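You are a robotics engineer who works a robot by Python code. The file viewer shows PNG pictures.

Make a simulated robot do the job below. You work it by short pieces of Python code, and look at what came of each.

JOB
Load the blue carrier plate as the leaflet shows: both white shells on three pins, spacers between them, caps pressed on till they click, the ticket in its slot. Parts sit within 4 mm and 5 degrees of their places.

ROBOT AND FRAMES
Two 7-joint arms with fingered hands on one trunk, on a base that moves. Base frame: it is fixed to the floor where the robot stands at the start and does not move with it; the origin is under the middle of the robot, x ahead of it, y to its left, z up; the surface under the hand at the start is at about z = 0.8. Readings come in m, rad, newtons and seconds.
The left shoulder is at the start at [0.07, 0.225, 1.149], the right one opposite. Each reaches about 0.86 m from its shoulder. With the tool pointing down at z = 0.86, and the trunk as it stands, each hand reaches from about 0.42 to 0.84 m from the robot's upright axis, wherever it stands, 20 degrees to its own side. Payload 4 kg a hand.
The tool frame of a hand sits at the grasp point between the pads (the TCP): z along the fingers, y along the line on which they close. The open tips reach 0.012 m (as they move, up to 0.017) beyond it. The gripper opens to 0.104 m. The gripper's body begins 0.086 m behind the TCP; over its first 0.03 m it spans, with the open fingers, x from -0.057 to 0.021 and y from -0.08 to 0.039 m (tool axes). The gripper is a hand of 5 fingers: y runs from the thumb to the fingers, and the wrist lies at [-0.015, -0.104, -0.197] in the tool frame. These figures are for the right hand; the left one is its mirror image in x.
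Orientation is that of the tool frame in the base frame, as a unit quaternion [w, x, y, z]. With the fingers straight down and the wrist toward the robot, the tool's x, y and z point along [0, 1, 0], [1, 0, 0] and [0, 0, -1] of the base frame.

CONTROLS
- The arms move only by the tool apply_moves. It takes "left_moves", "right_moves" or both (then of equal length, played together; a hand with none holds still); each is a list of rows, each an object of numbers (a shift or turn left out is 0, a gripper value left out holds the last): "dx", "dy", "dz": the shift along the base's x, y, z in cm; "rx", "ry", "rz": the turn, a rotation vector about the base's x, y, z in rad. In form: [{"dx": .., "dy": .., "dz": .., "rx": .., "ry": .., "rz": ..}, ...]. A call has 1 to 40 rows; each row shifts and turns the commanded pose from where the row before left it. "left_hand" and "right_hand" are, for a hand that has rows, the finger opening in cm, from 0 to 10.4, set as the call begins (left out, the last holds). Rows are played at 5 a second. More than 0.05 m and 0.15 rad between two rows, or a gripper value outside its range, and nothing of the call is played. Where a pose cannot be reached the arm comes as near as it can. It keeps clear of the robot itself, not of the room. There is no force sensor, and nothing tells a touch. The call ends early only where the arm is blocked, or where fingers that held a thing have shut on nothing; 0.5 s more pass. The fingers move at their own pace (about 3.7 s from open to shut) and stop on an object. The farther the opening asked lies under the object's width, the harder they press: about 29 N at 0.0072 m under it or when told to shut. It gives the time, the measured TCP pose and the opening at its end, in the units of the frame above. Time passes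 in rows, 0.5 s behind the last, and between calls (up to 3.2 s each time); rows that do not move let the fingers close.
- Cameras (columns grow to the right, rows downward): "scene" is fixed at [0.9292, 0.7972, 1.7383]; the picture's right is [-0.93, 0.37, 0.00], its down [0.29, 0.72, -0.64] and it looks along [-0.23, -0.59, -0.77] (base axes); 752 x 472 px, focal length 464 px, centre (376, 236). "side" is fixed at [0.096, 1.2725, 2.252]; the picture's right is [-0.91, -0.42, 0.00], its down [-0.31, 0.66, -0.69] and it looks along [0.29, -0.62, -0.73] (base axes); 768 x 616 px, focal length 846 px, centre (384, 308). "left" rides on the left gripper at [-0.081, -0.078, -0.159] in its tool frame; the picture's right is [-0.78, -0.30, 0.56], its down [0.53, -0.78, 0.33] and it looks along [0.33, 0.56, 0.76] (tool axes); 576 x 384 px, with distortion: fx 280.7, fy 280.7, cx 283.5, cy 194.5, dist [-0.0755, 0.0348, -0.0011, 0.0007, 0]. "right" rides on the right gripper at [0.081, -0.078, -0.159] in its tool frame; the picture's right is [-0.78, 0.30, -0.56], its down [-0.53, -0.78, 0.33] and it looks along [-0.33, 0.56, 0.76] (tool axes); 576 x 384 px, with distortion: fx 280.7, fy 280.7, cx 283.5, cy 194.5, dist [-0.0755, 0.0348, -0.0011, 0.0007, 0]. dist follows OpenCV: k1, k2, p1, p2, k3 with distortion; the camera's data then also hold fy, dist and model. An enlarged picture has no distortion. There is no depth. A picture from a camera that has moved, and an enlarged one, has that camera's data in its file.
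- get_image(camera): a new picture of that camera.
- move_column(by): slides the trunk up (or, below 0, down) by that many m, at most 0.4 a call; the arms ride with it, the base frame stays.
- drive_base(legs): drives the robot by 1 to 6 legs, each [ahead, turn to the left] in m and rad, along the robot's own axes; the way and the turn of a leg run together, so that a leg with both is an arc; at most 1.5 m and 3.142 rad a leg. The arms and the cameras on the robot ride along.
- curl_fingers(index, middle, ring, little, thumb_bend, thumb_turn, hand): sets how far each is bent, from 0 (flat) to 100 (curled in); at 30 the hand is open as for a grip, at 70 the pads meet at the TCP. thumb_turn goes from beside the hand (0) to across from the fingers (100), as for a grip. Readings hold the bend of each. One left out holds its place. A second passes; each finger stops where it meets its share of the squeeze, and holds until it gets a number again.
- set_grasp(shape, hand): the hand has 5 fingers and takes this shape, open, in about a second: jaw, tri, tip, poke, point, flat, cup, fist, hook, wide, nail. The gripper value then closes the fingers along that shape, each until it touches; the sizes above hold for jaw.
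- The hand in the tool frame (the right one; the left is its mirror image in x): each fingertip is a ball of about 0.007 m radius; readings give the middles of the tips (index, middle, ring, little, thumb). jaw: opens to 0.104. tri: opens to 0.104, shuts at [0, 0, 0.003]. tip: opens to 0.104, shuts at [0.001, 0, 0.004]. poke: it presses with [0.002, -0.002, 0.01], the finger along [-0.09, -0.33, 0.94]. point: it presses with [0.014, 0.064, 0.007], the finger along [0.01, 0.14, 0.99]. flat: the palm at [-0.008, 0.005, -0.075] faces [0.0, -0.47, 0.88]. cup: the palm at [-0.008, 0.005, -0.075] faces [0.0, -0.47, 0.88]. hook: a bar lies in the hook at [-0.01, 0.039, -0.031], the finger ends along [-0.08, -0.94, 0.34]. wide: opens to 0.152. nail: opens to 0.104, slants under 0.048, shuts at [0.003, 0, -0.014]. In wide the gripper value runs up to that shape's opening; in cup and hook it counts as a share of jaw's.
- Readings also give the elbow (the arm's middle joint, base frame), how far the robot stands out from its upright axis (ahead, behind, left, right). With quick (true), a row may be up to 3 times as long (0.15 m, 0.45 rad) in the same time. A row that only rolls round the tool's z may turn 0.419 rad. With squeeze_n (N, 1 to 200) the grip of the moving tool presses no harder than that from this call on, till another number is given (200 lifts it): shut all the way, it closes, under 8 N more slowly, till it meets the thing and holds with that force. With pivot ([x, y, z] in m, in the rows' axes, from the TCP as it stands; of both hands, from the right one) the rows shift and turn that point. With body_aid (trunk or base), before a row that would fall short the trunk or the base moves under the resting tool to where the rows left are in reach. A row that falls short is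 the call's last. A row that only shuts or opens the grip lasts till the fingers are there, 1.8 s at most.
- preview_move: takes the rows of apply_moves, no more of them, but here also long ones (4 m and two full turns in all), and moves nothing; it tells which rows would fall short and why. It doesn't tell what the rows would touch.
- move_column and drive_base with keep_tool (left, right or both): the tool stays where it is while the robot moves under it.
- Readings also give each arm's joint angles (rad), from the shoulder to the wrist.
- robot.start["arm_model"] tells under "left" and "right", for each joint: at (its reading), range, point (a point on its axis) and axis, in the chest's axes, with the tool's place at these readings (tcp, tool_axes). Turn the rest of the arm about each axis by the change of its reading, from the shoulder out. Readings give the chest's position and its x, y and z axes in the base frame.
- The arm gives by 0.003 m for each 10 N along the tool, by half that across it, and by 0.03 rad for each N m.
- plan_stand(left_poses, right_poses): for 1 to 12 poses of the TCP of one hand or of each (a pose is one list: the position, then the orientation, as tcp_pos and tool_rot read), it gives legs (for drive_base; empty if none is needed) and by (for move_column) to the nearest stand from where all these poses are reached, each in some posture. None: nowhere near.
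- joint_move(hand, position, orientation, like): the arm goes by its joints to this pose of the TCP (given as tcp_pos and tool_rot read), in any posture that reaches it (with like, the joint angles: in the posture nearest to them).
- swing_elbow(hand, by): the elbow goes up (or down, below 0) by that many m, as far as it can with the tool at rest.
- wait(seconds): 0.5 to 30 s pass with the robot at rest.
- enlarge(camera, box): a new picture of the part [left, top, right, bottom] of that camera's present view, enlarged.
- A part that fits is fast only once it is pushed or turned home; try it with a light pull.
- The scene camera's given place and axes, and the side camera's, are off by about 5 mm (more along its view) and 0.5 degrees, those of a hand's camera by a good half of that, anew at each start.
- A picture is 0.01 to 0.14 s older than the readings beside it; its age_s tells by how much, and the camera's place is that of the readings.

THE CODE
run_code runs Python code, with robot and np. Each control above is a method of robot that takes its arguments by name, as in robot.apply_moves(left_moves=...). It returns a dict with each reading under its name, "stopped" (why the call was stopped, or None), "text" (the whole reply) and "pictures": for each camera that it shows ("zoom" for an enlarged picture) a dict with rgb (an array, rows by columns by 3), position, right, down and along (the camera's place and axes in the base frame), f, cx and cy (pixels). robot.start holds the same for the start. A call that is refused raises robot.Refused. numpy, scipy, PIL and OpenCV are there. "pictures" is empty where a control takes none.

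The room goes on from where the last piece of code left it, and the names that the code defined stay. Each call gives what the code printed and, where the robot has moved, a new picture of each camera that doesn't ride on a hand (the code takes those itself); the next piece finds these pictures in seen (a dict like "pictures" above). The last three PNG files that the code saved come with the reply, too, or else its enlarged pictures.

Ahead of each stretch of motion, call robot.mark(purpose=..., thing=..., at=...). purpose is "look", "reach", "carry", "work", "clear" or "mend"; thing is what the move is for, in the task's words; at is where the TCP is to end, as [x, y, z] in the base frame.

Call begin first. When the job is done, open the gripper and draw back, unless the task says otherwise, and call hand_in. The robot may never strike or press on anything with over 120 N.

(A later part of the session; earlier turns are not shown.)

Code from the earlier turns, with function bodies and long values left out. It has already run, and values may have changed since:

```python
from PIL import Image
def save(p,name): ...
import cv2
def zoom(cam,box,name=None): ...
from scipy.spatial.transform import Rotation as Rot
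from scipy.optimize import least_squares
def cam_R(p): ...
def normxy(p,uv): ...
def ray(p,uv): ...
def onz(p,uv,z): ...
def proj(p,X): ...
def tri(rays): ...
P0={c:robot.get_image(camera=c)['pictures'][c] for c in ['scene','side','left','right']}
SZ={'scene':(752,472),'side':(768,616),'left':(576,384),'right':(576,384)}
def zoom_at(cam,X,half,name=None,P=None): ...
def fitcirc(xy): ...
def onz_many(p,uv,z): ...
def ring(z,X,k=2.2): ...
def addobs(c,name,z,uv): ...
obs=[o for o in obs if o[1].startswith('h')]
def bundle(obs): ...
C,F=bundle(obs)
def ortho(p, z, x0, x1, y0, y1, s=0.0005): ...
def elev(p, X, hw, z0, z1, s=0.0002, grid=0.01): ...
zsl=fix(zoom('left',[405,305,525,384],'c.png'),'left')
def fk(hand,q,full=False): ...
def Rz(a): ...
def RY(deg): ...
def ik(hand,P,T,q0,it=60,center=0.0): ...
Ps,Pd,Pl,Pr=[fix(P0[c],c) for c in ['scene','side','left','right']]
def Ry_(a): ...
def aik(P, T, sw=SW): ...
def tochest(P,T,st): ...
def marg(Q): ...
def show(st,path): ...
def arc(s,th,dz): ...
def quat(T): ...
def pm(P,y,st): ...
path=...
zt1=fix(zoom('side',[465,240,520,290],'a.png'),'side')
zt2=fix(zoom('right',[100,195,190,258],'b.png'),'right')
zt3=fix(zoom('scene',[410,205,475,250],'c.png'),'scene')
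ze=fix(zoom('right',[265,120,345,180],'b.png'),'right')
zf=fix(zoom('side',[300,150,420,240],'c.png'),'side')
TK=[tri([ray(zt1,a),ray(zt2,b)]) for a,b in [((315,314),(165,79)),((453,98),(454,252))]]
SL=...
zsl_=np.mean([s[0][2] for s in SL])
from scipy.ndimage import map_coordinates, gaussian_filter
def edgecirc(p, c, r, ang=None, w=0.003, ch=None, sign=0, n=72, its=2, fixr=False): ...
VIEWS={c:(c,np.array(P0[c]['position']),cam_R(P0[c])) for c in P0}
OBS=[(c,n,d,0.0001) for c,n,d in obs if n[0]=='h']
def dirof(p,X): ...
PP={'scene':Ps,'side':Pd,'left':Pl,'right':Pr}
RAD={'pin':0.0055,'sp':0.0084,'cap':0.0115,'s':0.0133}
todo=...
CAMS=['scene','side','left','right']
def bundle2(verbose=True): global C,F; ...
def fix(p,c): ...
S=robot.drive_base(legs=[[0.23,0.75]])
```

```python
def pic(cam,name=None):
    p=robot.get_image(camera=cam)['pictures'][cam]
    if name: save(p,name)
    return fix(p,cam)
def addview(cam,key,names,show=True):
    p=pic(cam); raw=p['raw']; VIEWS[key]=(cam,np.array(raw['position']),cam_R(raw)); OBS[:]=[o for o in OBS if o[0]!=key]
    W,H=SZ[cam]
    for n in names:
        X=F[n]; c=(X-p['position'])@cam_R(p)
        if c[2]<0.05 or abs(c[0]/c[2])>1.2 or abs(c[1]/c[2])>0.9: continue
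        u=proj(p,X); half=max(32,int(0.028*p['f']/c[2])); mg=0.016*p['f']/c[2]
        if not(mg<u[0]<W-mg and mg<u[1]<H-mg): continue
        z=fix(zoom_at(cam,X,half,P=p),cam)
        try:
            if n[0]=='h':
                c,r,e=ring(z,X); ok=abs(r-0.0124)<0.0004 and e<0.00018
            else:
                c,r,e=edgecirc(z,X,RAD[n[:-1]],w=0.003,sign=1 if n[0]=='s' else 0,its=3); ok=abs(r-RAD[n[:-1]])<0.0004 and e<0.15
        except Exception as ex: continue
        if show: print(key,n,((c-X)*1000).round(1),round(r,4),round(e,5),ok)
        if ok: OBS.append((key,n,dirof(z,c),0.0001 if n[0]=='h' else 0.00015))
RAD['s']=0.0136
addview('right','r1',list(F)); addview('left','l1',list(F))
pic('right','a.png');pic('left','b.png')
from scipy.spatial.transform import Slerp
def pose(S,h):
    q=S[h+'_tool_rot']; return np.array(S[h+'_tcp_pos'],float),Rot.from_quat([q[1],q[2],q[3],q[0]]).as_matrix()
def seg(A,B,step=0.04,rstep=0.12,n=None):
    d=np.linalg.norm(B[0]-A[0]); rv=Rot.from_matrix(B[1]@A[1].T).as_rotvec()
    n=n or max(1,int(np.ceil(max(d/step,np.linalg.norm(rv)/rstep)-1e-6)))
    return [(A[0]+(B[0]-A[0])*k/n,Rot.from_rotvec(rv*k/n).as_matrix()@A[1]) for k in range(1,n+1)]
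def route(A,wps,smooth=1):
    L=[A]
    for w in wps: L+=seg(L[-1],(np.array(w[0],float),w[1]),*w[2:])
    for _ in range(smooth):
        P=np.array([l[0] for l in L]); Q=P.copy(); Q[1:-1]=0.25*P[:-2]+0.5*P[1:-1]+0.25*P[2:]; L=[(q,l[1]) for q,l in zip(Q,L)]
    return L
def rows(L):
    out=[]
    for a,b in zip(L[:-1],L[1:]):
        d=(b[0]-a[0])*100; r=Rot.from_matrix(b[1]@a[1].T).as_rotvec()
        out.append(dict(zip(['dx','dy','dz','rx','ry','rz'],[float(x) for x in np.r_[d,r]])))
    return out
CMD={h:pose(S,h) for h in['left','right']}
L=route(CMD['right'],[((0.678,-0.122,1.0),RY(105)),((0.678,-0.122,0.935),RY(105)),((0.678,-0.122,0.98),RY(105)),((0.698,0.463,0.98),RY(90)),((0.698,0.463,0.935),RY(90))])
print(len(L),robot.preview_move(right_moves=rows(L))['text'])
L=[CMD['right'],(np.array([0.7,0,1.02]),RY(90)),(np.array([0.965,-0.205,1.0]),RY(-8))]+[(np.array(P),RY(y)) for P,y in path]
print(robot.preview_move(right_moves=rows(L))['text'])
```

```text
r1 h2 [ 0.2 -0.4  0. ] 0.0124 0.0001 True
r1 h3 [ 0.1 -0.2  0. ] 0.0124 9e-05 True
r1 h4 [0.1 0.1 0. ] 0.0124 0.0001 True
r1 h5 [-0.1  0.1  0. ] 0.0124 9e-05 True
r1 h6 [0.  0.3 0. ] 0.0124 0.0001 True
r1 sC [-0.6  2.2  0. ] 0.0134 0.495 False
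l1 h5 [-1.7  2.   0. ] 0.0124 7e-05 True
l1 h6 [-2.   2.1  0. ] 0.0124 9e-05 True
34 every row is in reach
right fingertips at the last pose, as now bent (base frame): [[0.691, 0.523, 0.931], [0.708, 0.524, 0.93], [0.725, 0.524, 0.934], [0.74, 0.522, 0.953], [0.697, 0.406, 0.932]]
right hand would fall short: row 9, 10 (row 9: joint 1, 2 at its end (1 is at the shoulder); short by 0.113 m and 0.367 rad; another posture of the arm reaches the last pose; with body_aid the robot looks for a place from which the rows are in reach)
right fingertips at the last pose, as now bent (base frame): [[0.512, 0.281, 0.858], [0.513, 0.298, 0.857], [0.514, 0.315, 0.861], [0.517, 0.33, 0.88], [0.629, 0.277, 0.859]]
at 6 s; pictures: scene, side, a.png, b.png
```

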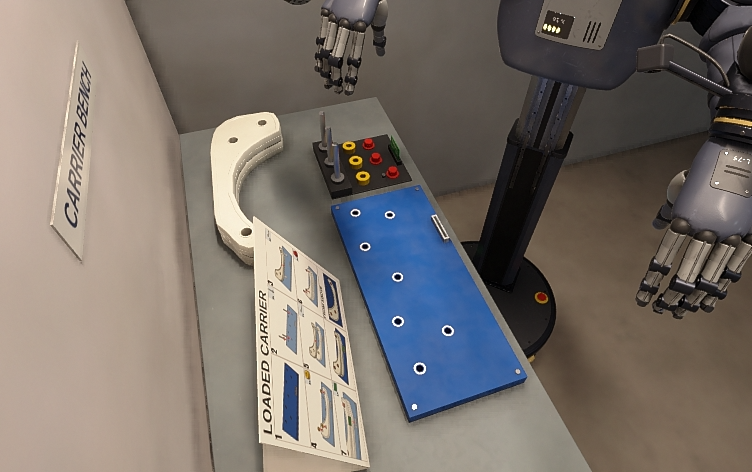

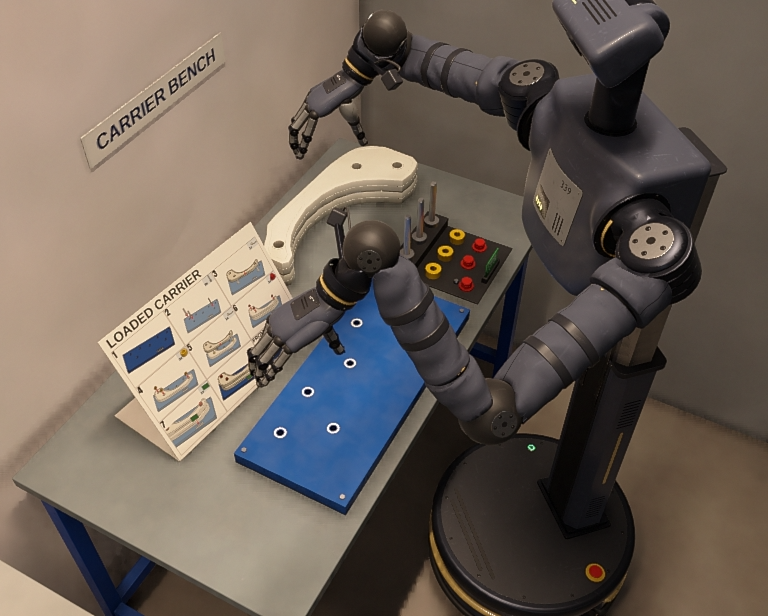

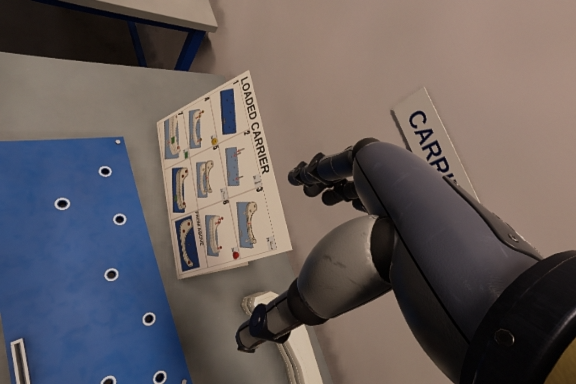

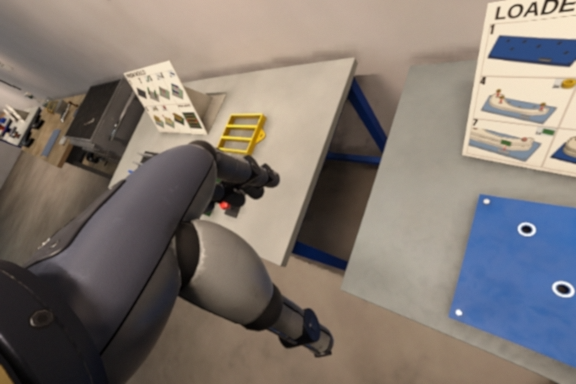

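```python
bundle2()
ST=(0.2059,0.0763,0.738,0.255)
def simarm(hand,L,q,st=None):
    st=st or ST; out=[]
    for a,b in zip(L[:-1],L[1:]):
        for P,T in seg(a,b,0.02,0.06): q,e=ik(hand,*tochest(P,T,st),q)
        el=Rz(st[2])@fk(hand,q,True)[2][3]+[st[0],st[1],1.148+st[3]]
        out.append(np.r_[q,e,el])
    return np.array(out)
print(simarm('right',L,S['right_joint angles']).round(2))
for mid in [[((0.82,-0.18,1.02),35),((0.76,-0.14,1.02),80),((0.69,-0.06,1.02),125),((0.61,0.10,1.02),160)],
            [((0.82,-0.12,1.02),20),((0.70,0.0,1.02),45),((0.62,0.12,1.02),75),((0.59,0.22,1.02),120)]]:
    L=[CMD['right'],(np.array([0.593,0.053,1.0]),RY(90)),(np.array([0.965,-0.205,0.95]),RY(-8))]+[(np.array(P),RY(y)) for P,y in path[:2]+mid+path[-2:]]
    print(robot.preview_move(right_moves=rows(L))['text'].split('\n')[0])
    print(simarm('right',L,S['right_joint angles']).round(2))
```

```text
worst [('side', 'h0', np.float64(0.8)), ('side', 'h1', np.float64(0.7)), ('scene', 'h0', np.float64(0.6)), ('side', 'h5', np.float64(0.6)), ('right', 'h0', np.float64(0.6))]
scene [-0.001  -0.0013  0.0033 -0.0006  0.0013 -0.0055]
side [ 0.0008 -0.0018 -0.007  -0.0004  0.0013 -0.0058]
left [-0.0005 -0.0012  0.0019  0.003   0.0047 -0.0045]
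right [-0.001   0.0013  0.0007  0.0023  0.0015  0.0002]
cap0 [ 0.5162 -0.1131  0.8277]
cap1 [ 0.54   -0.1862  0.8277]
cap2 [ 0.5364 -0.2562  0.8277]
h0 [0.6754 0.0128 0.8339]
h1 [0.5941 0.052  0.8339]
h2 [0.6913 0.1274 0.8339]
h3 [0.6518 0.2398 0.8339]
h4 [0.6974 0.3479 0.8339]
h5 [0.6061 0.4077 0.8339]
h6 [0.6983 0.4633 0.8339]
pin0 [ 0.6787 -0.1228  0.9629]
pin1 [ 0.6752 -0.1929  0.9629]
pin2 [ 0.6716 -0.263   0.9629]
sA [ 0.8247 -0.3866  0.882 ]
sB [ 0.92   -0.3367  0.8819]
sC [0.9536 0.0174 0.8819]
sp0 [ 0.6055 -0.1192  0.8255]
sp1 [ 0.602  -0.1893  0.8255]
sp2 [ 0.5984 -0.2594  0.8255]
{'left': array([-0.1,  0. ,  0.2, -0.1, -0.3, -0.2]), 'right': array([ 0.2,  0.1, -0.2,  0.4,  0.6, -0.2]), 'r1': array([-0.3, -0. ,  0.3, -0.1, -0.4,  0.2]), 'l1': array([ 0. , -0.1, -0.2,  0.5,  0.9, -0.4])}
[[ 0.6   1.75 -1.41  2.06  2.17 -0.3  -1.18  0.    0.62 -0.3   1.44]
 [-0.99  2.03 -0.39  1.37  2.86  0.18 -0.02  0.    0.7  -0.18  1.46]
 [ 0.78  1.07 -2.14  0.71  2.78  0.09 -0.13  0.    0.68 -0.17  1.27]
 [ 1.88  1.7  -2.44  1.41  0.95 -0.56  1.09  0.    0.61 -0.3   1.38]
 [ 1.63  2.09 -2.23  1.95  0.91 -0.43  0.55  0.    0.5  -0.36  1.38]
 [ 0.49  1.96 -1.63  2.11  1.07  0.19  0.12  0.    0.58 -0.31  1.5 ]
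 [-0.38  1.96 -0.76  2.16  0.38  0.27  0.48  0.    0.66 -0.24  1.5 ]
 [-1.08  2.44  0.09  2.08  0.21  0.36  0.62  0.    0.72 -0.04  1.5 ]
 [-1.15  2.57  0.55  1.94 -0.44  0.62  1.15  0.08  0.72  0.01  1.5 ]
 [-1.15  2.57  0.32  1.96 -0.15  0.48  0.71  0.2   0.72  0.01  1.5 ]]
right hand would fall short: row 1, 2 (row 1: joint 4 at its end (1 is at the shoulder); short by 0.267 m and 0.576 rad; another posture of the arm reaches the last pose; with body_aid the robot looks for a place from which the rows are in reach)
[[ 0.53  1.62 -1.5   2.34  0.43 -0.28  0.5   0.    0.63 -0.29  1.4 ]
 [ 1.01  1.49 -1.9   1.25  0.76 -0.33  1.51  0.    0.65 -0.26  1.37]
 [ 0.62  1.1  -1.76  0.71  0.43 -0.09  1.99  0.    0.67 -0.19  1.27]
 [ 1.2   1.65 -1.86  1.41  0.96 -0.49  1.19  0.    0.62 -0.29  1.4 ]
 [ 0.54  1.91 -1.58  1.77  1.11  0.13  0.57  0.    0.59 -0.31  1.48]
 [ 0.01  1.92 -1.2   1.74  0.41  0.55  0.72  0.    0.63 -0.27  1.5 ]
 [-0.37  1.92 -0.67  1.88 -0.25  0.65  0.82  0.    0.66 -0.24  1.49]
 [-1.13  2.27  0.25  2.01 -0.49  0.57  1.04  0.    0.73 -0.09  1.48]
 [-1.15  2.57  0.55  1.94 -0.44  0.62  1.15  0.08  0.72  0.01  1.5 ]
 [-1.15  2.57  0.32  1.96 -0.15  0.48  0.71  0.2   0.72  0.01  1.5 ]]
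right hand would fall short: row 1, 2 (row 1: joint 4 at its end (1 is at the shoulder); short by 0.267 m and 0.576 rad; another posture of the arm reaches the last pose; with body_aid the robot looks for a place from which the rows are in reach)
[[ 0.53  1.62 -1.5   2.34  0.43 -0.28  0.5   0.    0.63 -0.29  1.4 ]
 [ 1.01  1.49 -1.9   1.25  0.76 -0.33  1.51  0.    0.65 -0.26  1.37]
 [ 0.62  1.1  -1.76  0.71  0.43 -0.09  1.99  0.    0.67 -0.19  1.27]
 [ 1.2   1.65 -1.86  1.41  0.96 -0.49  1.19  0.    0.62 -0.29  1.4 ]
 [ 1.21  1.88 -1.97  1.96  0.5  -0.41  1.26  0.    0.56 -0.33  1.42]
 [ 1.26  1.79 -2.11  2.31  0.19 -0.53  1.26  0.    0.59 -0.32  1.41]
 [ 1.26  1.43 -2.07  2.37  0.3  -0.59  0.97  0.    0.67 -0.25  1.37]
 [ 1.81  0.83 -2.57  2.09  1.46 -0.14 -0.24  0.    0.74 -0.06  1.44]
 [ 1.48  0.59 -2.04  1.66  2.2  -0.96 -1.62  0.    0.73  0.02  1.37]
 [ 1.14  0.42 -2.03  1.23  2.19 -0.88 -1.89  0.    0.69  0.05  1.27]]
at 6 s; pictures: scene, side
```

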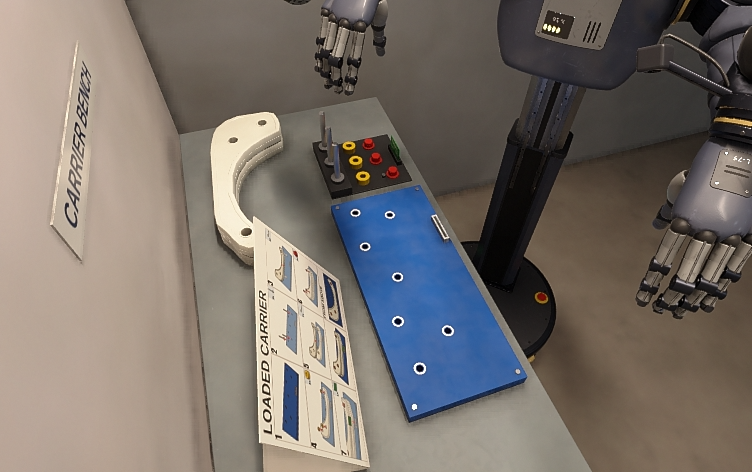

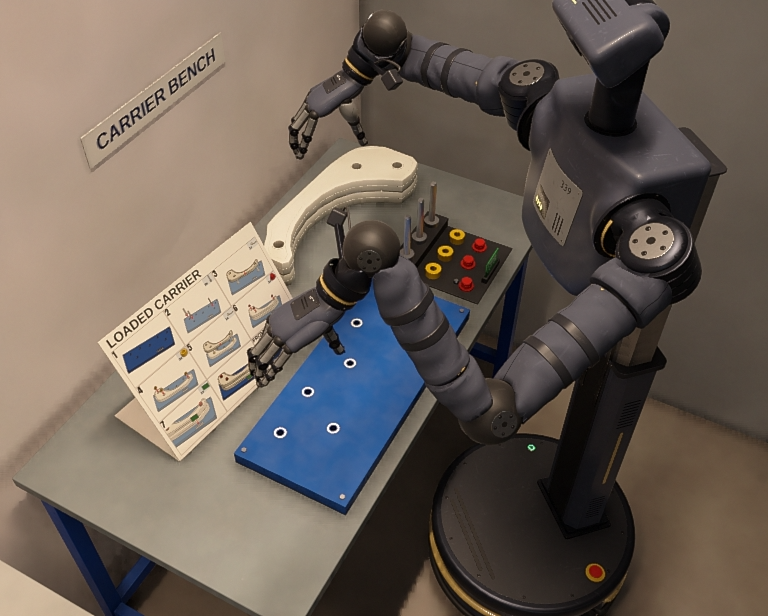

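```python
lp,lT=CMD['left']; rawl=pic('left')['raw']; LCp=lT.T@(rawl['position']-lp); LCR=lT.T@cam_R(rawl)
Pd=pic('side'); Ps=pic('scene')
def lpose(cp,az,pit,roll):
    az,pit,roll=np.radians([az,pit,roll]); a=np.array([np.cos(az)*np.cos(pit),np.sin(az)*np.cos(pit),np.sin(pit)])
    r=np.array([np.sin(az),-np.cos(az),0]); d=np.cross(a,r); Rc=np.array([r,d,a]).T@Rz(roll)
    T=Rot.from_matrix(Rc@LCR.T).as_matrix(); return np.array(cp)-T@LCp,T,Rc
for cp,az,pit,roll in [((0.30,0.66,1.08),-30,-25,0),((0.30,0.66,1.08),-30,-25,30),((0.28,0.58,1.08),-20,-28,20),((0.26,0.52,1.08),-12,-30,30),((0.26,0.52,1.08),-12,-30,0)]:
    P,T,Rc=lpose(cp,az,pit,roll); cam=dict(rawl); cam['position']=np.array(cp); cam['right'],cam['down'],cam['along']=Rc.T
    print(cp,az,pit,roll,'tcp',P,'z',T[:,2],'turn',np.degrees(Rot.from_matrix(T@lT.T).magnitude()).round())
    print('  px',proj(cam,np.array([np.r_[F[h][:2],z] for h in['h6','h5','h1'] for z in(0.835,0.965)]+[[0.496,0.148,0.85]])).round().tolist())
    a=simarm('left',[CMD['left'],(P,T)],S['left_joint angles'])[-1]; print('  ',a.round(2),'side px',proj(Pd,np.array([P,cp,a[-3:]])).round().tolist())
```

```text
(0.3, 0.66, 1.08) -30 -25 0 tcp [0.4365 0.5777 0.9663] z [ 0.1979 -0.7592 -0.6201] turn 81.0
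  px [[268.0, 214.0], [266.0, 143.0], [323.0, 229.0], [329.0, 152.0], [454.0, 188.0], [470.0, 130.0], [479.0, 210.0]]
   [ 0.64  0.33  0.04  0.5   1.51 -1.76 -1.32  0.    0.18  0.51  1.16] side px [[372.0, 491.0], [428.0, 528.0], [539.0, 447.0]]
(0.3, 0.66, 1.08) -30 -25 30 tcp [0.4468 0.5928 0.9692] z [ 0.2315 -0.5022 -0.8332] turn 90.0
  px [[279.0, 219.0], [242.0, 159.0], [335.0, 205.0], [302.0, 135.0], [428.0, 104.0], [413.0, 45.0], [461.0, 111.0]]
   [ 0.64  0.37 -0.12  0.67  1.52 -1.74 -1.67  0.    0.18  0.51  1.17] side px [[363.0, 495.0], [428.0, 528.0], [543.0, 450.0]]
(0.28, 0.58, 1.08) -20 -28 20 tcp [0.4277 0.5362 0.9591] z [ 0.27   -0.537  -0.7992] turn 76.0
  px [[268.0, 208.0], [241.0, 141.0], [324.0, 210.0], [301.0, 133.0], [469.0, 123.0], [469.0, 53.0], [495.0, 144.0]]
   [ 0.27  0.36  0.    1.18  1.56 -1.54 -1.26  0.    0.1   0.44  1.11] side px [[386.0, 477.0], [459.0, 491.0], [595.0, 455.0]]
(0.26, 0.52, 1.08) -12 -30 30 tcp [0.4104 0.5036 0.9557] z [ 0.3026 -0.3906 -0.8694] turn 72.0
  px [[264.0, 201.0], [226.0, 139.0], [315.0, 200.0], [278.0, 127.0], [470.0, 87.0], [462.0, 9.0], [493.0, 110.0]]
   [ 0.06  0.42 -0.04  1.5   1.53 -1.34 -1.22  0.    0.04  0.41  1.1 ] side px [[403.0, 467.0], [485.0, 467.0], [635.0, 457.0]]
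(0.26, 0.52, 1.08) -12 -30 0 tcp [0.405  0.4861 0.9528] z [ 0.3679 -0.6492 -0.6657] turn 65.0
  px [[264.0, 190.0], [261.0, 118.0], [308.0, 215.0], [312.0, 133.0], [499.0, 194.0], [531.0, 123.0], [507.0, 226.0]]
   [-0.01  0.27  0.14  1.43  1.56 -1.38 -0.9   0.    0.06  0.37  1.09] side px [[409.0, 461.0], [485.0, 467.0], [632.0, 439.0]]
at 6 s; pictures: none, as the robot has not moved
```

```python
LP,LT,Rc=lpose((0.27,0.67,1.08),-20,-30,10); print(LP)
LR=route(CMD['right'],[((0.69,-0.06,1.12),RY(85)),(np.r_[F['pin0'][:2],0.995],RY(105))],smooth=2)
LL=[CMD['left']]+seg(CMD['left'],(LP,LT),n=len(LR)-1)
t=robot.preview_move(right_moves=rows(LR),left_moves=rows(LL))['text']; print(len(LR),t)
def brief(S,h='right'):
    p,T=pose(S,h); e=Rot.from_matrix(T@CMD[h][1].T).as_rotvec()
    print('t',S['time'],'stopped',S['stopped'],'| tcp',p,'err mm',((p-CMD[h][0])*1000).round(1),'rot mrad',(e*1000).round(1),'w',S[h+'_gripper_width'])
    print('  tips',S[h+'_fingertips'],'bend',S[h+'_bend']); print('  q',S[h+'_joint angles'],'elbow',S[h+'_elbow'],'chest',S['chest position'])
if t.startswith('every row'):
    robot.mark(purpose='reach',thing='first pin',at=[0.679,-0.123,0.935])
    S=robot.set_grasp(shape='tri',hand='right'); brief(S)
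    S=robot.apply_moves(right_moves=rows(LR),left_moves=rows(LL),right_hand=3.4); CMD['right']=LR[-1]; CMD['left']=LL[-1]
    brief(S); brief(S,'left'); print(S['pictures'].keys())
    pic('right','a.png'); pic('left','b.png')
```

```text
[0.411  0.6221 0.9528]
14 every row is in reach
left fingertips at the last pose, as now bent (base frame): [[0.462, 0.608, 0.978], [0.469, 0.62, 0.97], [0.476, 0.636, 0.964], [0.474, 0.66, 0.97], [0.359, 0.632, 0.926]]
right fingertips at the last pose, as now bent (base frame): [[0.658, -0.066, 0.991], [0.674, -0.06, 0.99], [0.691, -0.056, 0.994], [0.706, -0.054, 1.013], [0.694, -0.177, 0.992]]
t 7.1 stopped None | tcp [0.7071 0.1838 1.3451] err mm [ 2.   4.  -1.9] rot mrad [-2.8  3.4  0. ] w 0.1023
  tips [[0.0076, 0.058, 0.0029], [-0.0092, 0.0592, 0.0039], [-0.0253, -0.0064, -0.0482], [-0.0366, -0.0095, -0.0566], [0.0004, -0.0595, 0.0013]] bend [31.0, 30.0, 91.0, 92.0, 30.0, 97.0]
  q [1.239, 1.065, -0.614, 2.286, 1.276, -1.869, 0.963] elbow [0.7266, -0.1367, 1.3625] chest [0.2077, 0.0809, 1.4028]
t 10.3 stopped None | tcp [ 0.6809 -0.1178  0.9918] err mm [ 2.2  5.  -3.2] rot mrad [4.  0.5 3. ] w 0.0338
  tips [[0.0091, 0.0241, 0.0038], [-0.0095, 0.0235, 0.0033], [-0.0251, -0.0061, -0.055], [-0.0366, -0.0085, -0.0621], [-0.0002, -0.0258, 0.0026]] bend [57.0, 57.0, 95.0, 96.0, 57.0, 100.0]
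  q [1.333, 1.915, -2.175, 1.843, 2.388, -0.705, -1.888] elbow [0.5521, -0.3381, 1.4153] chest [0.2061, 0.0787, 1.4051]
t 10.3 stopped None | tcp [0.412  0.6243 0.9534] err mm [1.  2.2 0.6] rot mrad [ 2.4  1.6 -2.4] w 0.1034
  tips [[-0.0058, 0.0588, 0.0023], [0.0107, 0.059, 0.0039], [0.0278, 0.06, 0.0], [0.0423, 0.0571, -0.019], [0.0, -0.0592, 0.0022]] bend [30.0, 30.0, 30.0, 30.0, 30.0, 97.0]
  q [0.572, 0.443, -0.066, 0.62, 1.616, -1.621, -1.365] elbow [0.1456, 0.5164, 1.1651] chest [0.2061, 0.0787, 1.4051]
dict_keys([])
at 10 s; pictures: scene, side, a.png, b.png
```

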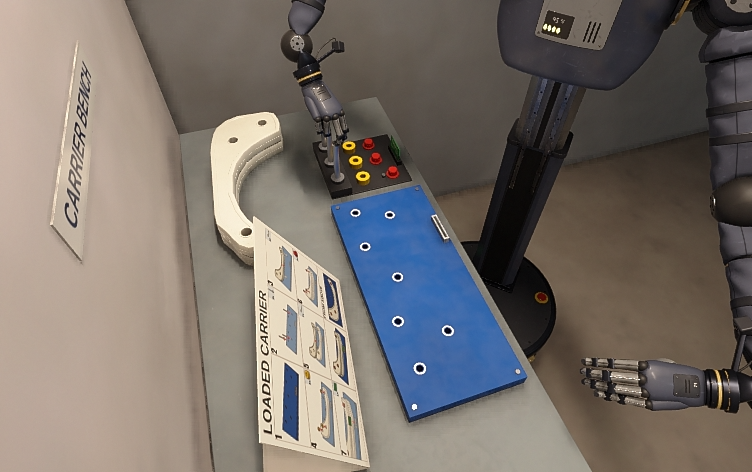

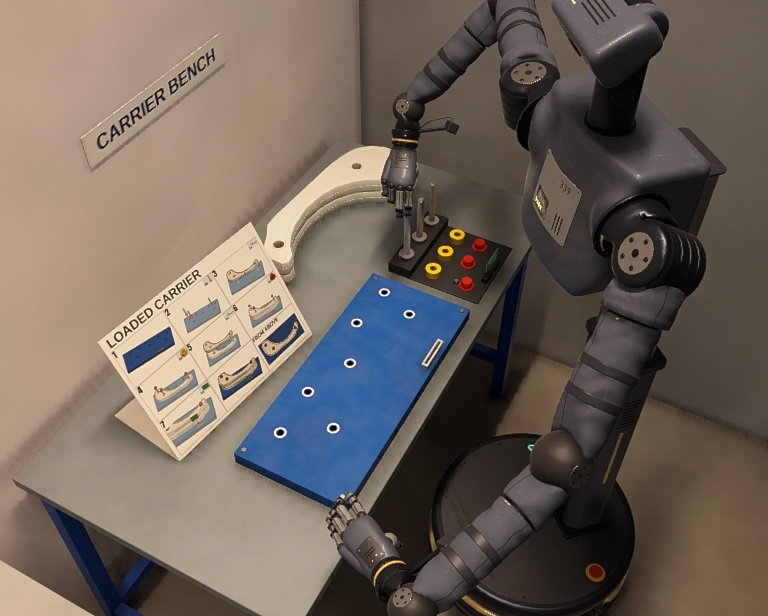

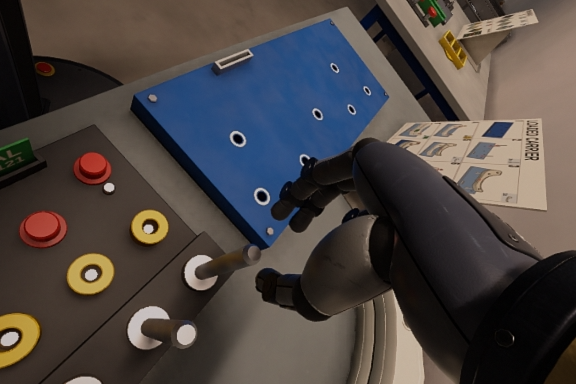

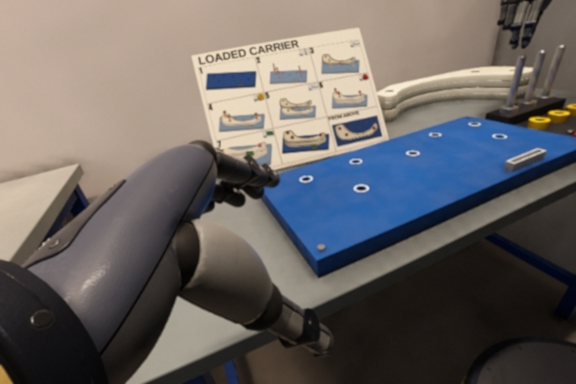

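```python
print(VIEWS['r1'][1], np.array([0.7051,0.1798,1.347])+RY(42.2)@[0.081,-0.078,-0.159])
g=robot.get_image(camera='right'); print(g['text'],g.keys())
rp,rT=pose(S,'right'); raw=g['pictures']['right']; print(rT.T@(raw['position']-rp), rT.T@cam_R(raw))
rp0,rT0=pose(robot.start,'right'); print(rT0.T@(P0['right']['position']-rp0), rT0.T@cam_R(P0['right']))
addview('right','r2',[n for n in F if n not in('h2','sA','sB','sC')]); addview('left','l2',['h%d'%i for i in range(7)])
bundle2()
print(S['chest axes'],S['robot x, y, heading'],S['trunk travel left (down, up)'])
def fkw(S,h):
    p,T=fk(h,S[h+'_joint angles']); A=np.array(S['chest axes']).T; return A@p+S['chest position'],A@T
print(fkw(S,'right')[0],rp)
```

```text
[0.5932 0.1861 1.507 ] [0.5929 0.1874 1.506 ]
taken dict_keys(['stopped', 'text', 'taken', 'pictures'])
[ 0.0813 -0.0801 -0.1579] [[-0.7754 -0.5357 -0.3344]
 [ 0.2963 -0.7762  0.5565]
 [-0.5577  0.3324  0.7606]]
[ 0.0802 -0.0772 -0.1593] [[-0.7755 -0.5362 -0.3334]
 [ 0.2978 -0.7763  0.5557]
 [-0.5567  0.3317  0.7616]]
r2 cap0 [-1.4 -0.3  0. ] 0.0115 0.046 True
r2 cap1 [-1.3 -0.5  0. ] 0.0115 0.025 True
r2 h0 [-1.  -0.2  0. ] 0.0124 8e-05 True
r2 h1 [-1.1  0.   0. ] 0.0125 8e-05 True
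r2 h3 [-1.   0.9  0. ] 0.0124 0.00012 True
r2 h4 [-0.7  1.7  0. ] 0.0124 0.00015 True
r2 h5 [-1.1  2.2  0. ] 0.0124 0.00017 True
r2 h6 [-0.6  2.8  0. ] 0.0125 0.00019 False
r2 pin0 [-1.2 -0.7  0. ] 0.0055 0.043 True
r2 pin1 [-1.3 -0.9  0. ] 0.0055 0.021 True
r2 sp0 [-1.2 -0.5  0. ] 0.0084 0.023 True
r2 sp1 [-1.5  0.   0. ] 0.009 0.137 False
l2 h0 [-0.5  2.   0. ] 0.0126 0.00027 False
l2 h1 [-0.4  1.8  0. ] 0.0125 0.00023 False
l2 h2 [-0.3  1.   0. ] 0.0126 0.00025 False
l2 h3 [-0.1  0.4  0. ] 0.0125 0.0002 False
l2 h4 [0.2 0.  0. ] 0.0125 0.0002 False
l2 h5 [ 0.1 -0.2  0. ] 0.0125 0.00014 True
l2 h6 [ 0.5 -0.1  0. ] 0.0125 0.00017 True
worst [('side', 'h0', np.float64(0.8)), ('scene', 'h0', np.float64(0.8)), ('scene', 'h1', np.float64(0.7)), ('l1', 'h6', np.float64(0.6)), ('l1', 'h5', np.float64(0.6))]
scene [-0.0012 -0.0015  0.0041 -0.0005  0.0014 -0.0059]
side [ 0.0012 -0.0022 -0.0066 -0.0006  0.0013 -0.0061]
left [-0.0003 -0.0012  0.0023  0.0022  0.0061 -0.0046]
right [-0.0005  0.0021  0.0014  0.002   0.0003 -0.0001]
cap0 [ 0.5159 -0.1139  0.8271]
cap1 [ 0.5397 -0.1871  0.8271]
cap2 [ 0.5362 -0.2571  0.8271]
h0 [0.6752 0.012  0.8333]
h1 [0.5939 0.0512 0.8333]
h2 [0.691  0.1266 0.8333]
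h3 [0.6515 0.2391 0.8333]
h4 [0.6971 0.3472 0.8333]
h5 [0.6058 0.407  0.8333]
h6 [0.6979 0.4626 0.8333]
pin0 [ 0.6785 -0.1237  0.9623]
pin1 [ 0.675  -0.1938  0.9623]
pin2 [ 0.6715 -0.2639  0.9623]
sA [ 0.8246 -0.3875  0.8812]
sB [ 0.9199 -0.3376  0.8812]
sC [0.9535 0.0167 0.8811]
sp0 [ 0.6053 -0.1201  0.8249]
sp1 [ 0.6018 -0.1902  0.8249]
sp2 [ 0.5983 -0.2603  0.8249]
{'left': array([ 0. , -0.1,  0.1,  0.3,  0.1, -0.4]), 'right': array([ 0.2,  0.1, -0.3,  0.7,  1.4, -0.1]), 'r1': array([-0.2, -0. ,  0.1, -0. , -0.6,  0.4]), 'l1': array([-0. , -0. , -0.2,  0.3,  0.6, -0. ]), 'r2': array([ 0. ,  0.1,  0.2, -0.4, -0.7, -0.4]), 'l2': array([-0. ,  0. ,  0.1, -0.3,  0.1, -0.2])}
[[0.7398, 0.6729, 0.0006], [-0.6729, 0.7398, -0.0002], [-0.0006, -0.0003, 1.0]] [0.2057, 0.0784, 0.739] [-0.898, 0.042]
[ 0.6803 -0.1187  0.9916] [ 0.6809 -0.1178  0.9918]
at 10 s; pictures: 159_zoom.png, 160_zoom.png, 161_zoom.png
```

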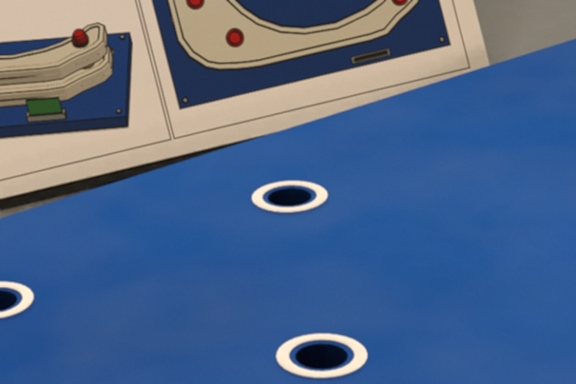

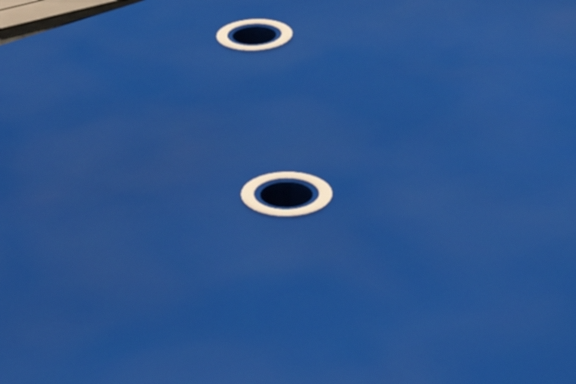

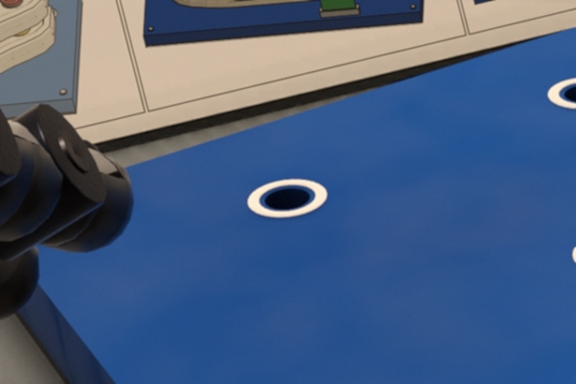

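```python
Mx=np.diag([-1,1,1.])
MR=Rot.from_matrix([rT.T@cam_R(raw),rT0.T@cam_R(P0['right']),Mx@pose(robot.start,'left')[1].T@cam_R(P0['left'])@Mx]).mean().as_matrix(); MP=np.array([0.081,-0.078,-0.159])
def tpose():
    r=robot.get_image(camera='right')['pictures']['right']; T=Rot.from_matrix(cam_R(r)@MR.T).as_matrix(); return r['position']-T@MP,T
def ypr(T): 
    y=np.degrees(np.arctan2(T[1,1],T[0,1])); return round(y,2),(T[:2,2]*1000).round(1)
tp,tT=tpose(); print(tp,ypr(tT))
def bright(im,g=0.6): return np.ascontiguousarray(np.clip(255*(im/255.)**g,0,255).astype(np.uint8))
def drawtips(z,S,im=None):
    tp,tT=tpose(); im=bright(z['rgb']) if im is None else im
    for t in S['right_fingertips']:
        X=tp+tT@np.array(t); u=proj(z,X); r=0.007*z['f']/((X-z['position'])@z['along']); cv2.circle(im,(int(u[0]),int(u[1])),int(r),(0,255,0),1)
    return im
def zm(cam,X,half,name=None): return fix(zoom_at(cam,np.array(X,float),half,name=name),cam)
Image.fromarray(drawtips(zm('right',tp,70),S)).save('a.png')
Image.fromarray(drawtips(zm('left',tp,40),S)).save('b.png')
Image.fromarray(drawtips(zm('scene',tp,40),S)).save('c.png')
```

```text
[ 0.6812 -0.1198  0.9907] (np.float64(105.18), array([-0.5,  4.7]))
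at 10 s; pictures: a.png, b.png, c.png
```

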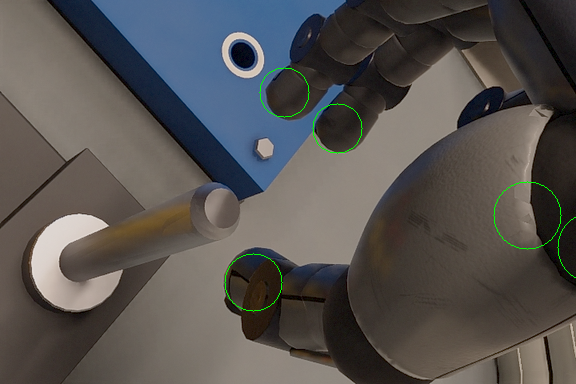

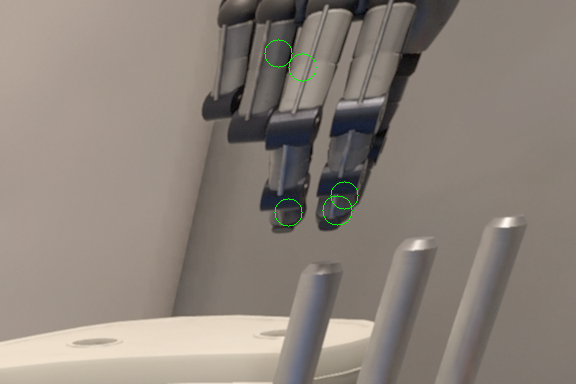

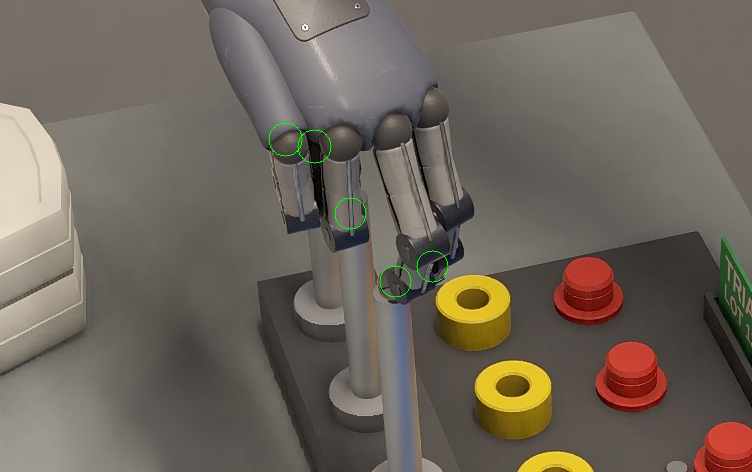

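```python
def go(wps,smooth=1,hold=0,check=True,quiet=False,**kw):
    global S,tp,tT
    L=route(tpose(),wps,smooth); R=rows(L)+[{'dx':0.}]*hold
    if check and len(L)>4:
        t=robot.preview_move(right_moves=R)['text']
        if not t.startswith('every row'): raise RuntimeError(t)
    S=robot.apply_moves(right_moves=R,**kw); tp,tT=tpose()
    print('t',S['time'],'rows',len(R),'stopped',S['stopped'],'| tcp',tp,'err',((tp-L[-1][0])*1000).round(1),'rot',(Rot.from_matrix(tT@L[-1][1].T).as_rotvec()*1000).round(1),'w',S['right_gripper_width'])
    if not quiet: print('  tips',[S['right_fingertips'][i] for i in ((0,1,4) if S['right_shape']=='tri' else range(5))],'q',np.round(S['right_joint angles'],2),'el',S['right_elbow'],'trunk',S['trunk travel left (down, up)'][1])
    if S['stopped']: raise RuntimeError(S['stopped'])
def grip(w,n=1,**kw): go([],smooth=0,hold=n,right_hand=w,**kw)
go([(np.r_[F['pin0'][:2],0.972],RY(105)),(np.r_[F['pin0'][:2],0.937],RY(105),0.02)],smooth=0)
Image.fromarray(drawtips(zm('right',tp,70),S)).save('a.png')
```

```text
t 11.5 rows 3 stopped None | tcp [ 0.6779 -0.1245  0.9418] err [-0.7 -0.8  4.8] rot [-8.6 -3.5 -6. ] w 0.0338
  tips [[0.0091, 0.0241, 0.0038], [-0.0095, 0.0235, 0.0033], [-0.0002, -0.0258, 0.0026]] q [ 1.44  1.81 -2.43  1.74  2.55 -0.6  -2.07] el [0.5782, -0.3233, 1.396] trunk 0.042
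at 11 s; pictures: scene, side, a.png
```

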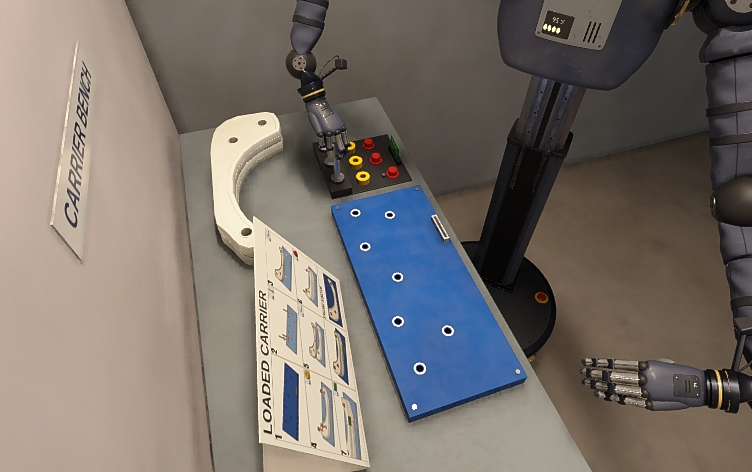

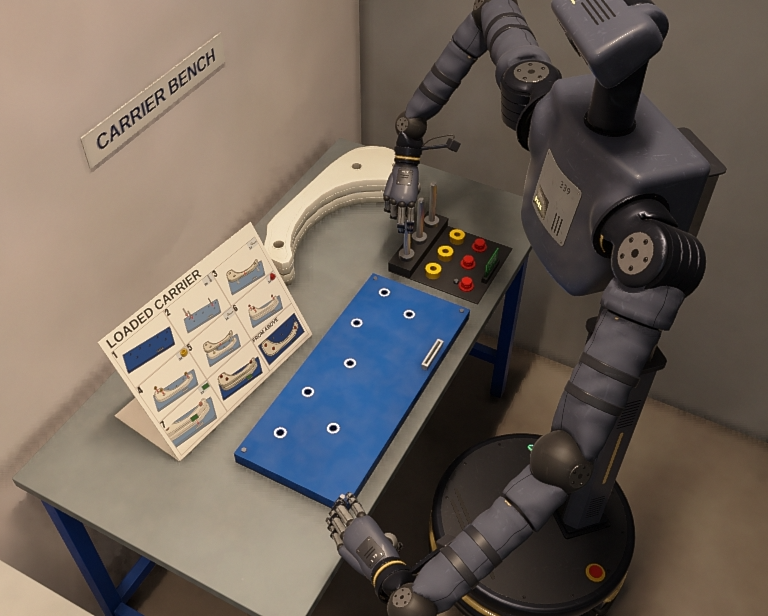

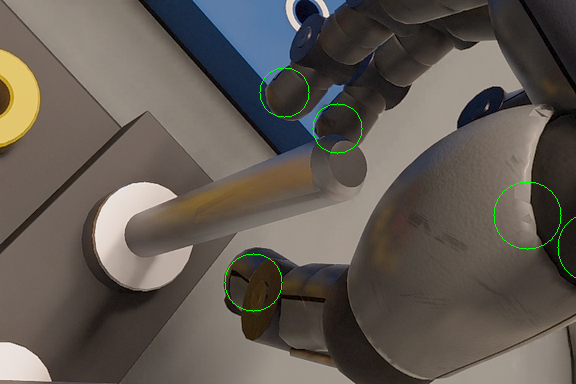

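```python
print(tp,ypr(tT)); tp,tT=tpose(); print(tp,ypr(tT))
addview('right','r3',['pin0','sp0','sp1','cap0','cap1','h0','h1','h3','h4','h5'])
```

```text
[ 0.6779 -0.1245  0.9418] (np.float64(104.66), array([ 3.5, -8.6]))
[ 0.6779 -0.1245  0.9418] (np.float64(104.66), array([ 3.5, -8.6]))
r3 pin0 [0.5 1.6 0. ] 0.0055 0.026 True
r3 sp0 [0.3 1.4 0. ] 0.0085 0.027 True
r3 sp1 [0.3 1.2 0. ] 0.0085 0.021 True
r3 cap0 [0.1 1.4 0. ] 0.0116 0.038 True
r3 cap1 [0.1 1.2 0. ] 0.0115 0.022 True
r3 h0 [0.1 1.7 0. ] 0.0109 0.00164 False
r3 h1 [0.4 1.7 0. ] 0.0124 8e-05 True
r3 h3 [0.6 2.  0. ] 0.0124 0.00012 True
r3 h4 [0.7 2.2 0. ] 0.0123 0.00017 True
r3 h5 [0.6 2.3 0. ] 0.0123 0.00017 True
at 11 s; pictures: 188_zoom.png, 189_zoom.png, 190_zoom.png
```

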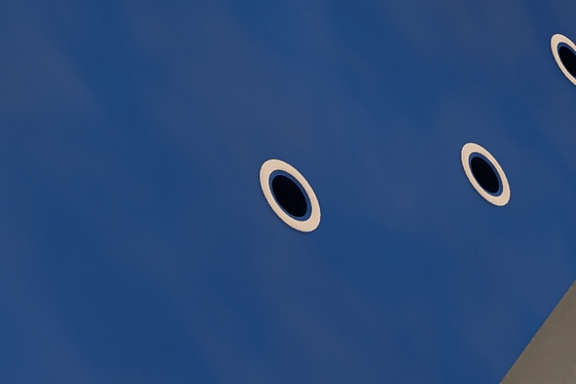

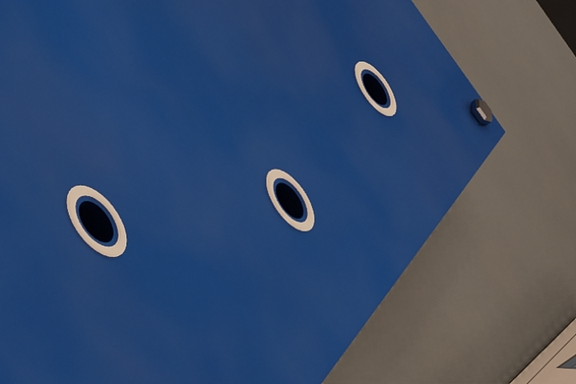

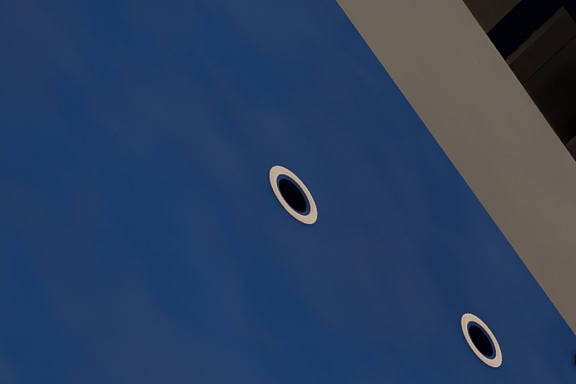

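```python
import inspect
def bundle2(verbose=True):
    global C,F,NV
    names=sorted({o[1] for o in OBS}); hv=[v for v in VIEWS if VIEWS[v][0] in('left','right')]; n0=24+6*len(hv)
    def res(v):
        Cc=v[:24].reshape(4,6); N=v[24:n0].reshape(-1,6); X=v[n0:].reshape(-1,3); r=[]; PV={}
        for k,(c,o,R) in VIEWS.items():
            e=Cc[CAMS.index(c)]+(N[hv.index(k)] if k in hv else 0); PV[k]=(o+R@e[:3],R@Rot.from_rotvec(e[3:]).as_matrix())
        A=np.array([X[names.index(n)]-PV[k][0] for k,n,d,s in OBS]); B=np.array([PV[k][1]@d/s for k,n,d,s in OBS]); r+=list(np.cross(A,B).ravel())
        for k in range(4):
            s=1 if k<2 else .55; r+=list(Cc[k,:3]/(np.array([0.003,0.003,0.006])*s))+list(Cc[k,3:]/(0.006*s))
        r+=list((N/[0.0008,0.0008,0.0008,0.001,0.001,0.001]).ravel())
        for pre in ['h','pin','sp','cap']:
            zz=np.array([X[i,2] for i,n in enumerate(names) if n[:-1]==pre]); r+=list((zz-zz.mean())/0.00005)
        return np.array(r)
    s=least_squares(res,np.r_[np.zeros(n0),np.array([F[n] for n in names]).ravel()],x_scale=0.001)
    C=dict(zip(CAMS,s.x[:24].reshape(4,6))); F.update(zip(names,s.x[n0:].reshape(-1,3))); NV=dict(zip(hv,s.x[24:n0].reshape(-1,6)))
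    if verbose:
        for k,v in {**C,**F}.items(): print(k,v)
        print({k:(v*1000).round(1).tolist() for k,v in NV.items()})
bundle2()
LIVE=set(F)-{'sA','sB','sC'}
DV={c:np.zeros(6) for c in CAMS}
def fix(p,c):
    e=C[c]+DV[c]; q=dict(p); R0=cam_R(p); R=R0@Rot.from_rotvec(e[3:]).as_matrix()
    q['position']=np.array(p['position'])+R0@e[:3]; q['right'],q['down'],q['along']=R.T; q['raw']=p; return q
def locate(cam='right',show=True):
    DV[cam]=np.zeros(6); p=pic(cam); W,H=SZ[cam]; ob=[]
    for n in sorted(LIVE):
        X=F[n]; c=(X-p['position'])@cam_R(p)
        if c[2]<0.05 or abs(c[0]/c[2])>1.2 or abs(c[1]/c[2])>0.9 or (cam=='left' and n[0]!='h'): continue
        u=proj(p,X); half=max(32,int(0.028*p['f']/c[2])); mg=0.014*p['f']/c[2]
        if not(mg<u[0]<W-mg and mg<u[1]<H-mg): continue
        z=fix(zoom_at(cam,X,half,P=p),cam)
        try:
            if n[0]=='h':
                c,r,e=ring(z,X)
                if abs(r-0.0124)>0.001 or np.linalg.norm(c-X)>0.008: continue
                c,r,e=edgecirc(z,c,0.0125,w=0.0015,sign=-1,ch=[1,0,0]); ok=abs(r-0.0125)<0.0005 and e<0.2
            else:
                c,r,e=edgecirc(z,X,RAD[n[:-1]],w=0.003,sign=1 if n[0]=='s' else 0,its=3); ok=abs(r-RAD[n[:-1]])<0.0002 and e<0.08
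        except Exception as ex: continue
        if ok: ob.append((n,dirof(z,c)))
    R0=cam_R(p)
    def res(v):
        o=p['position']+R0@v[:3]; R=R0@Rot.from_rotvec(v[3:]).as_matrix()
        return np.r_[np.ravel([np.cross(F[n]-o,R@d)/0.0001 for n,d in ob]),v/0.001]
    s=least_squares(res,np.zeros(6),x_scale=0.001,loss='soft_l1',f_scale=2); DV[cam]=s.x
    if show: print('locate',cam,[n for n,d in ob],'shift',(R0@s.x[:3]*1000).round(1),(s.x[3:]*1000).round(1),'max res',np.abs(s.fun[:-6]).max().round(1) if ob else None)
def tpose():
    r=robot.get_image(camera='right')['pictures']['right']; R0=cam_R(r); e=DV['right']
    T=Rot.from_matrix(R0@Rot.from_rotvec(e[3:]).as_matrix()@MR.T).as_matrix(); return r['position']+R0@e[:3]-T@MP,T
locate(); locate('left'); tp,tT=tpose(); print(tp,ypr(tT),S['right_tcp_pos'],fkw(S,'right')[0])
c,o,R0=VIEWS['r2']; T=R0@Rot.from_rotvec(NV['r2'][3:]).as_matrix()@MR.T; print('before',o+R0@NV['r2'][:3]-T@MP)
print('pin top in tool',tT.T@(F['pin0']-tp))
Image.fromarray(drawtips(zm('right',tp,70),S)).save('a.png')
Image.fromarray(drawtips(zm('left',tp,32),S)).save('b.png')
```

```text
scene [-0.0009 -0.0013  0.0042 -0.0005  0.0016 -0.0057]
side [ 0.0009 -0.002  -0.0065 -0.0007  0.0015 -0.006 ]
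left [-0.0001 -0.0009  0.0021  0.0026  0.0054 -0.0045]
right [-0.0009  0.0017  0.0014  0.002   0.0004 -0.    ]
cap0 [ 0.5156 -0.1134  0.8273]
cap1 [ 0.5394 -0.1865  0.8273]
cap2 [ 0.5359 -0.2565  0.8273]
h0 [0.6749 0.0125 0.8334]
h1 [0.5936 0.0517 0.8335]
h2 [0.6907 0.1271 0.8335]
h3 [0.6512 0.2395 0.8335]
h4 [0.6969 0.3476 0.8335]
h5 [0.6056 0.4073 0.8335]
h6 [0.6977 0.4629 0.8335]
pin0 [ 0.6782 -0.1232  0.9624]
pin1 [ 0.6746 -0.1933  0.9624]
pin2 [ 0.6711 -0.2633  0.9624]
sA [ 0.8241 -0.3869  0.8814]
sB [ 0.9194 -0.337   0.8813]
sC [0.953  0.0171 0.8813]
sp0 [ 0.605  -0.1195  0.8251]
sp1 [ 0.6014 -0.1896  0.8251]
sp2 [ 0.5979 -0.2597  0.8251]
{'left': [-0.1, 0.0, 0.2, 0.1, 0.1, -0.2], 'right': [0.2, 0.2, -0.6, 0.4, 1.2, -0.0], 'r1': [-0.5, -0.1, 0.1, -0.1, -0.2, 0.4], 'l1': [-0.1, -0.2, -0.4, 0.3, 0.3, 0.0], 'r2': [0.5, -0.2, 0.6, -0.5, -0.7, -0.2], 'l2': [0.1, -0.0, 0.3, -0.1, 0.1, -0.2], 'r3': [-0.5, 0.4, -0.0, 0.4, -0.3, -0.2]}
locate right ['cap0', 'cap1', 'h1', 'h2', 'h3', 'h4', 'pin0', 'pin1', 'sp0', 'sp1'] shift [ 0.  -0.5 -0.4] [ 0.5 -0.2 -0. ] max res 0.3
locate left ['h1', 'h3', 'h4', 'h5', 'h6'] shift [-0.1  0.1 -0.4] [-0.8  2.3  0.2] max res 1.1
[ 0.6778 -0.125   0.9414] (np.float64(104.68), array([ 3.2, -8.5])) [0.6778, -0.1231, 0.942] [ 0.6764 -0.1237  0.9423]
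before [ 0.6815 -0.1191  0.9905]
pin top in tool [-0.0008  0.0015 -0.021 ]
at 11 s; pictures: a.png, b.png
```

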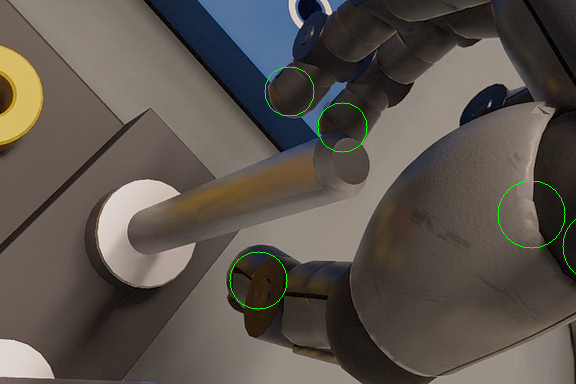

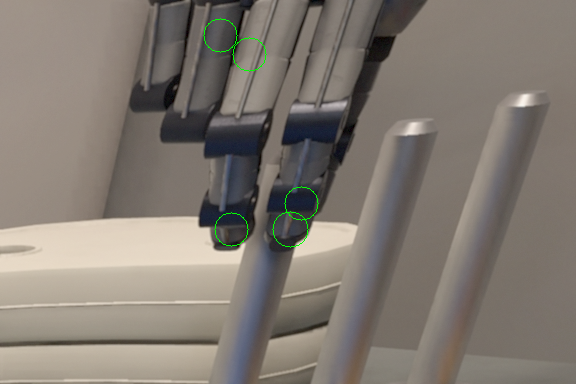

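```python
def go(wps,smooth=1,hold=0,check=True,quiet=False,loc=True,**kw):
    global S,tp,tT
    L=route(tpose(),wps,smooth); R=rows(L)+[{'dx':0.}]*hold
    if check and len(L)>4:
        t=robot.preview_move(right_moves=R)['text']
        if not t.startswith('every row'): raise RuntimeError(t)
    S=robot.apply_moves(right_moves=R,**kw); DV['right']=np.zeros(6); DV['left']=np.zeros(6)
    if loc: locate(show=not quiet)
    tp,tT=tpose()
    print('t',S['time'],'rows',len(R),'stopped',S['stopped'],'| tcp',tp,'err',((tp-L[-1][0])*1000).round(1),'rot',(Rot.from_matrix(tT@L[-1][1].T).as_rotvec()*1000).round(1),'w',S['right_gripper_width'])
    if not quiet: print('  tips',[S['right_fingertips'][i] for i in ((0,1,4) if S['right_shape']=='tri' else range(5))],'q',np.round(S['right_joint angles'],2),'el',S['right_elbow'],'trunk',S['trunk travel left (down, up)'][1])
    if S['stopped']: raise RuntimeError(S['stopped'])
grip(0,n=1,squeeze_n=15)
Image.fromarray(drawtips(zm('right',tp+[0,0,-0.02],80),S)).save('a.png')
locate('left'); Image.fromarray(drawtips(zm('left',tp+[0,0,-0.04],45),S)).save('b.png')
```

```text
locate right ['cap0', 'cap1', 'h0', 'h1', 'h2', 'h3', 'h4', 'h5', 'pin0', 'pin1', 'sp0', 'sp1'] shift [ 0.3 -0.7 -0.6] [ 1.3 -0.8  0.7] max res 12.7
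t 13.4 rows 1 stopped None | tcp [ 0.6777 -0.1252  0.941 ] err [-0.1 -0.2 -0.4] rot [ 0.5  1.4 -0.3] w 0.0092
  tips [[0.0092, 0.0126, 0.0045], [-0.0078, 0.0131, 0.004], [-0.0004, -0.0094, 0.0027]] q [ 1.44  1.81 -2.43  1.74  2.55 -0.6  -2.07] el [0.5782, -0.3233, 1.396] trunk 0.042
locate left ['h1', 'h3', 'h4', 'h5', 'h6'] shift [-0.2 -0.  -0.4] [-0.7  2.2  0.3] max res 1.0
at 13 s; pictures: scene, side, a.png, b.png
```

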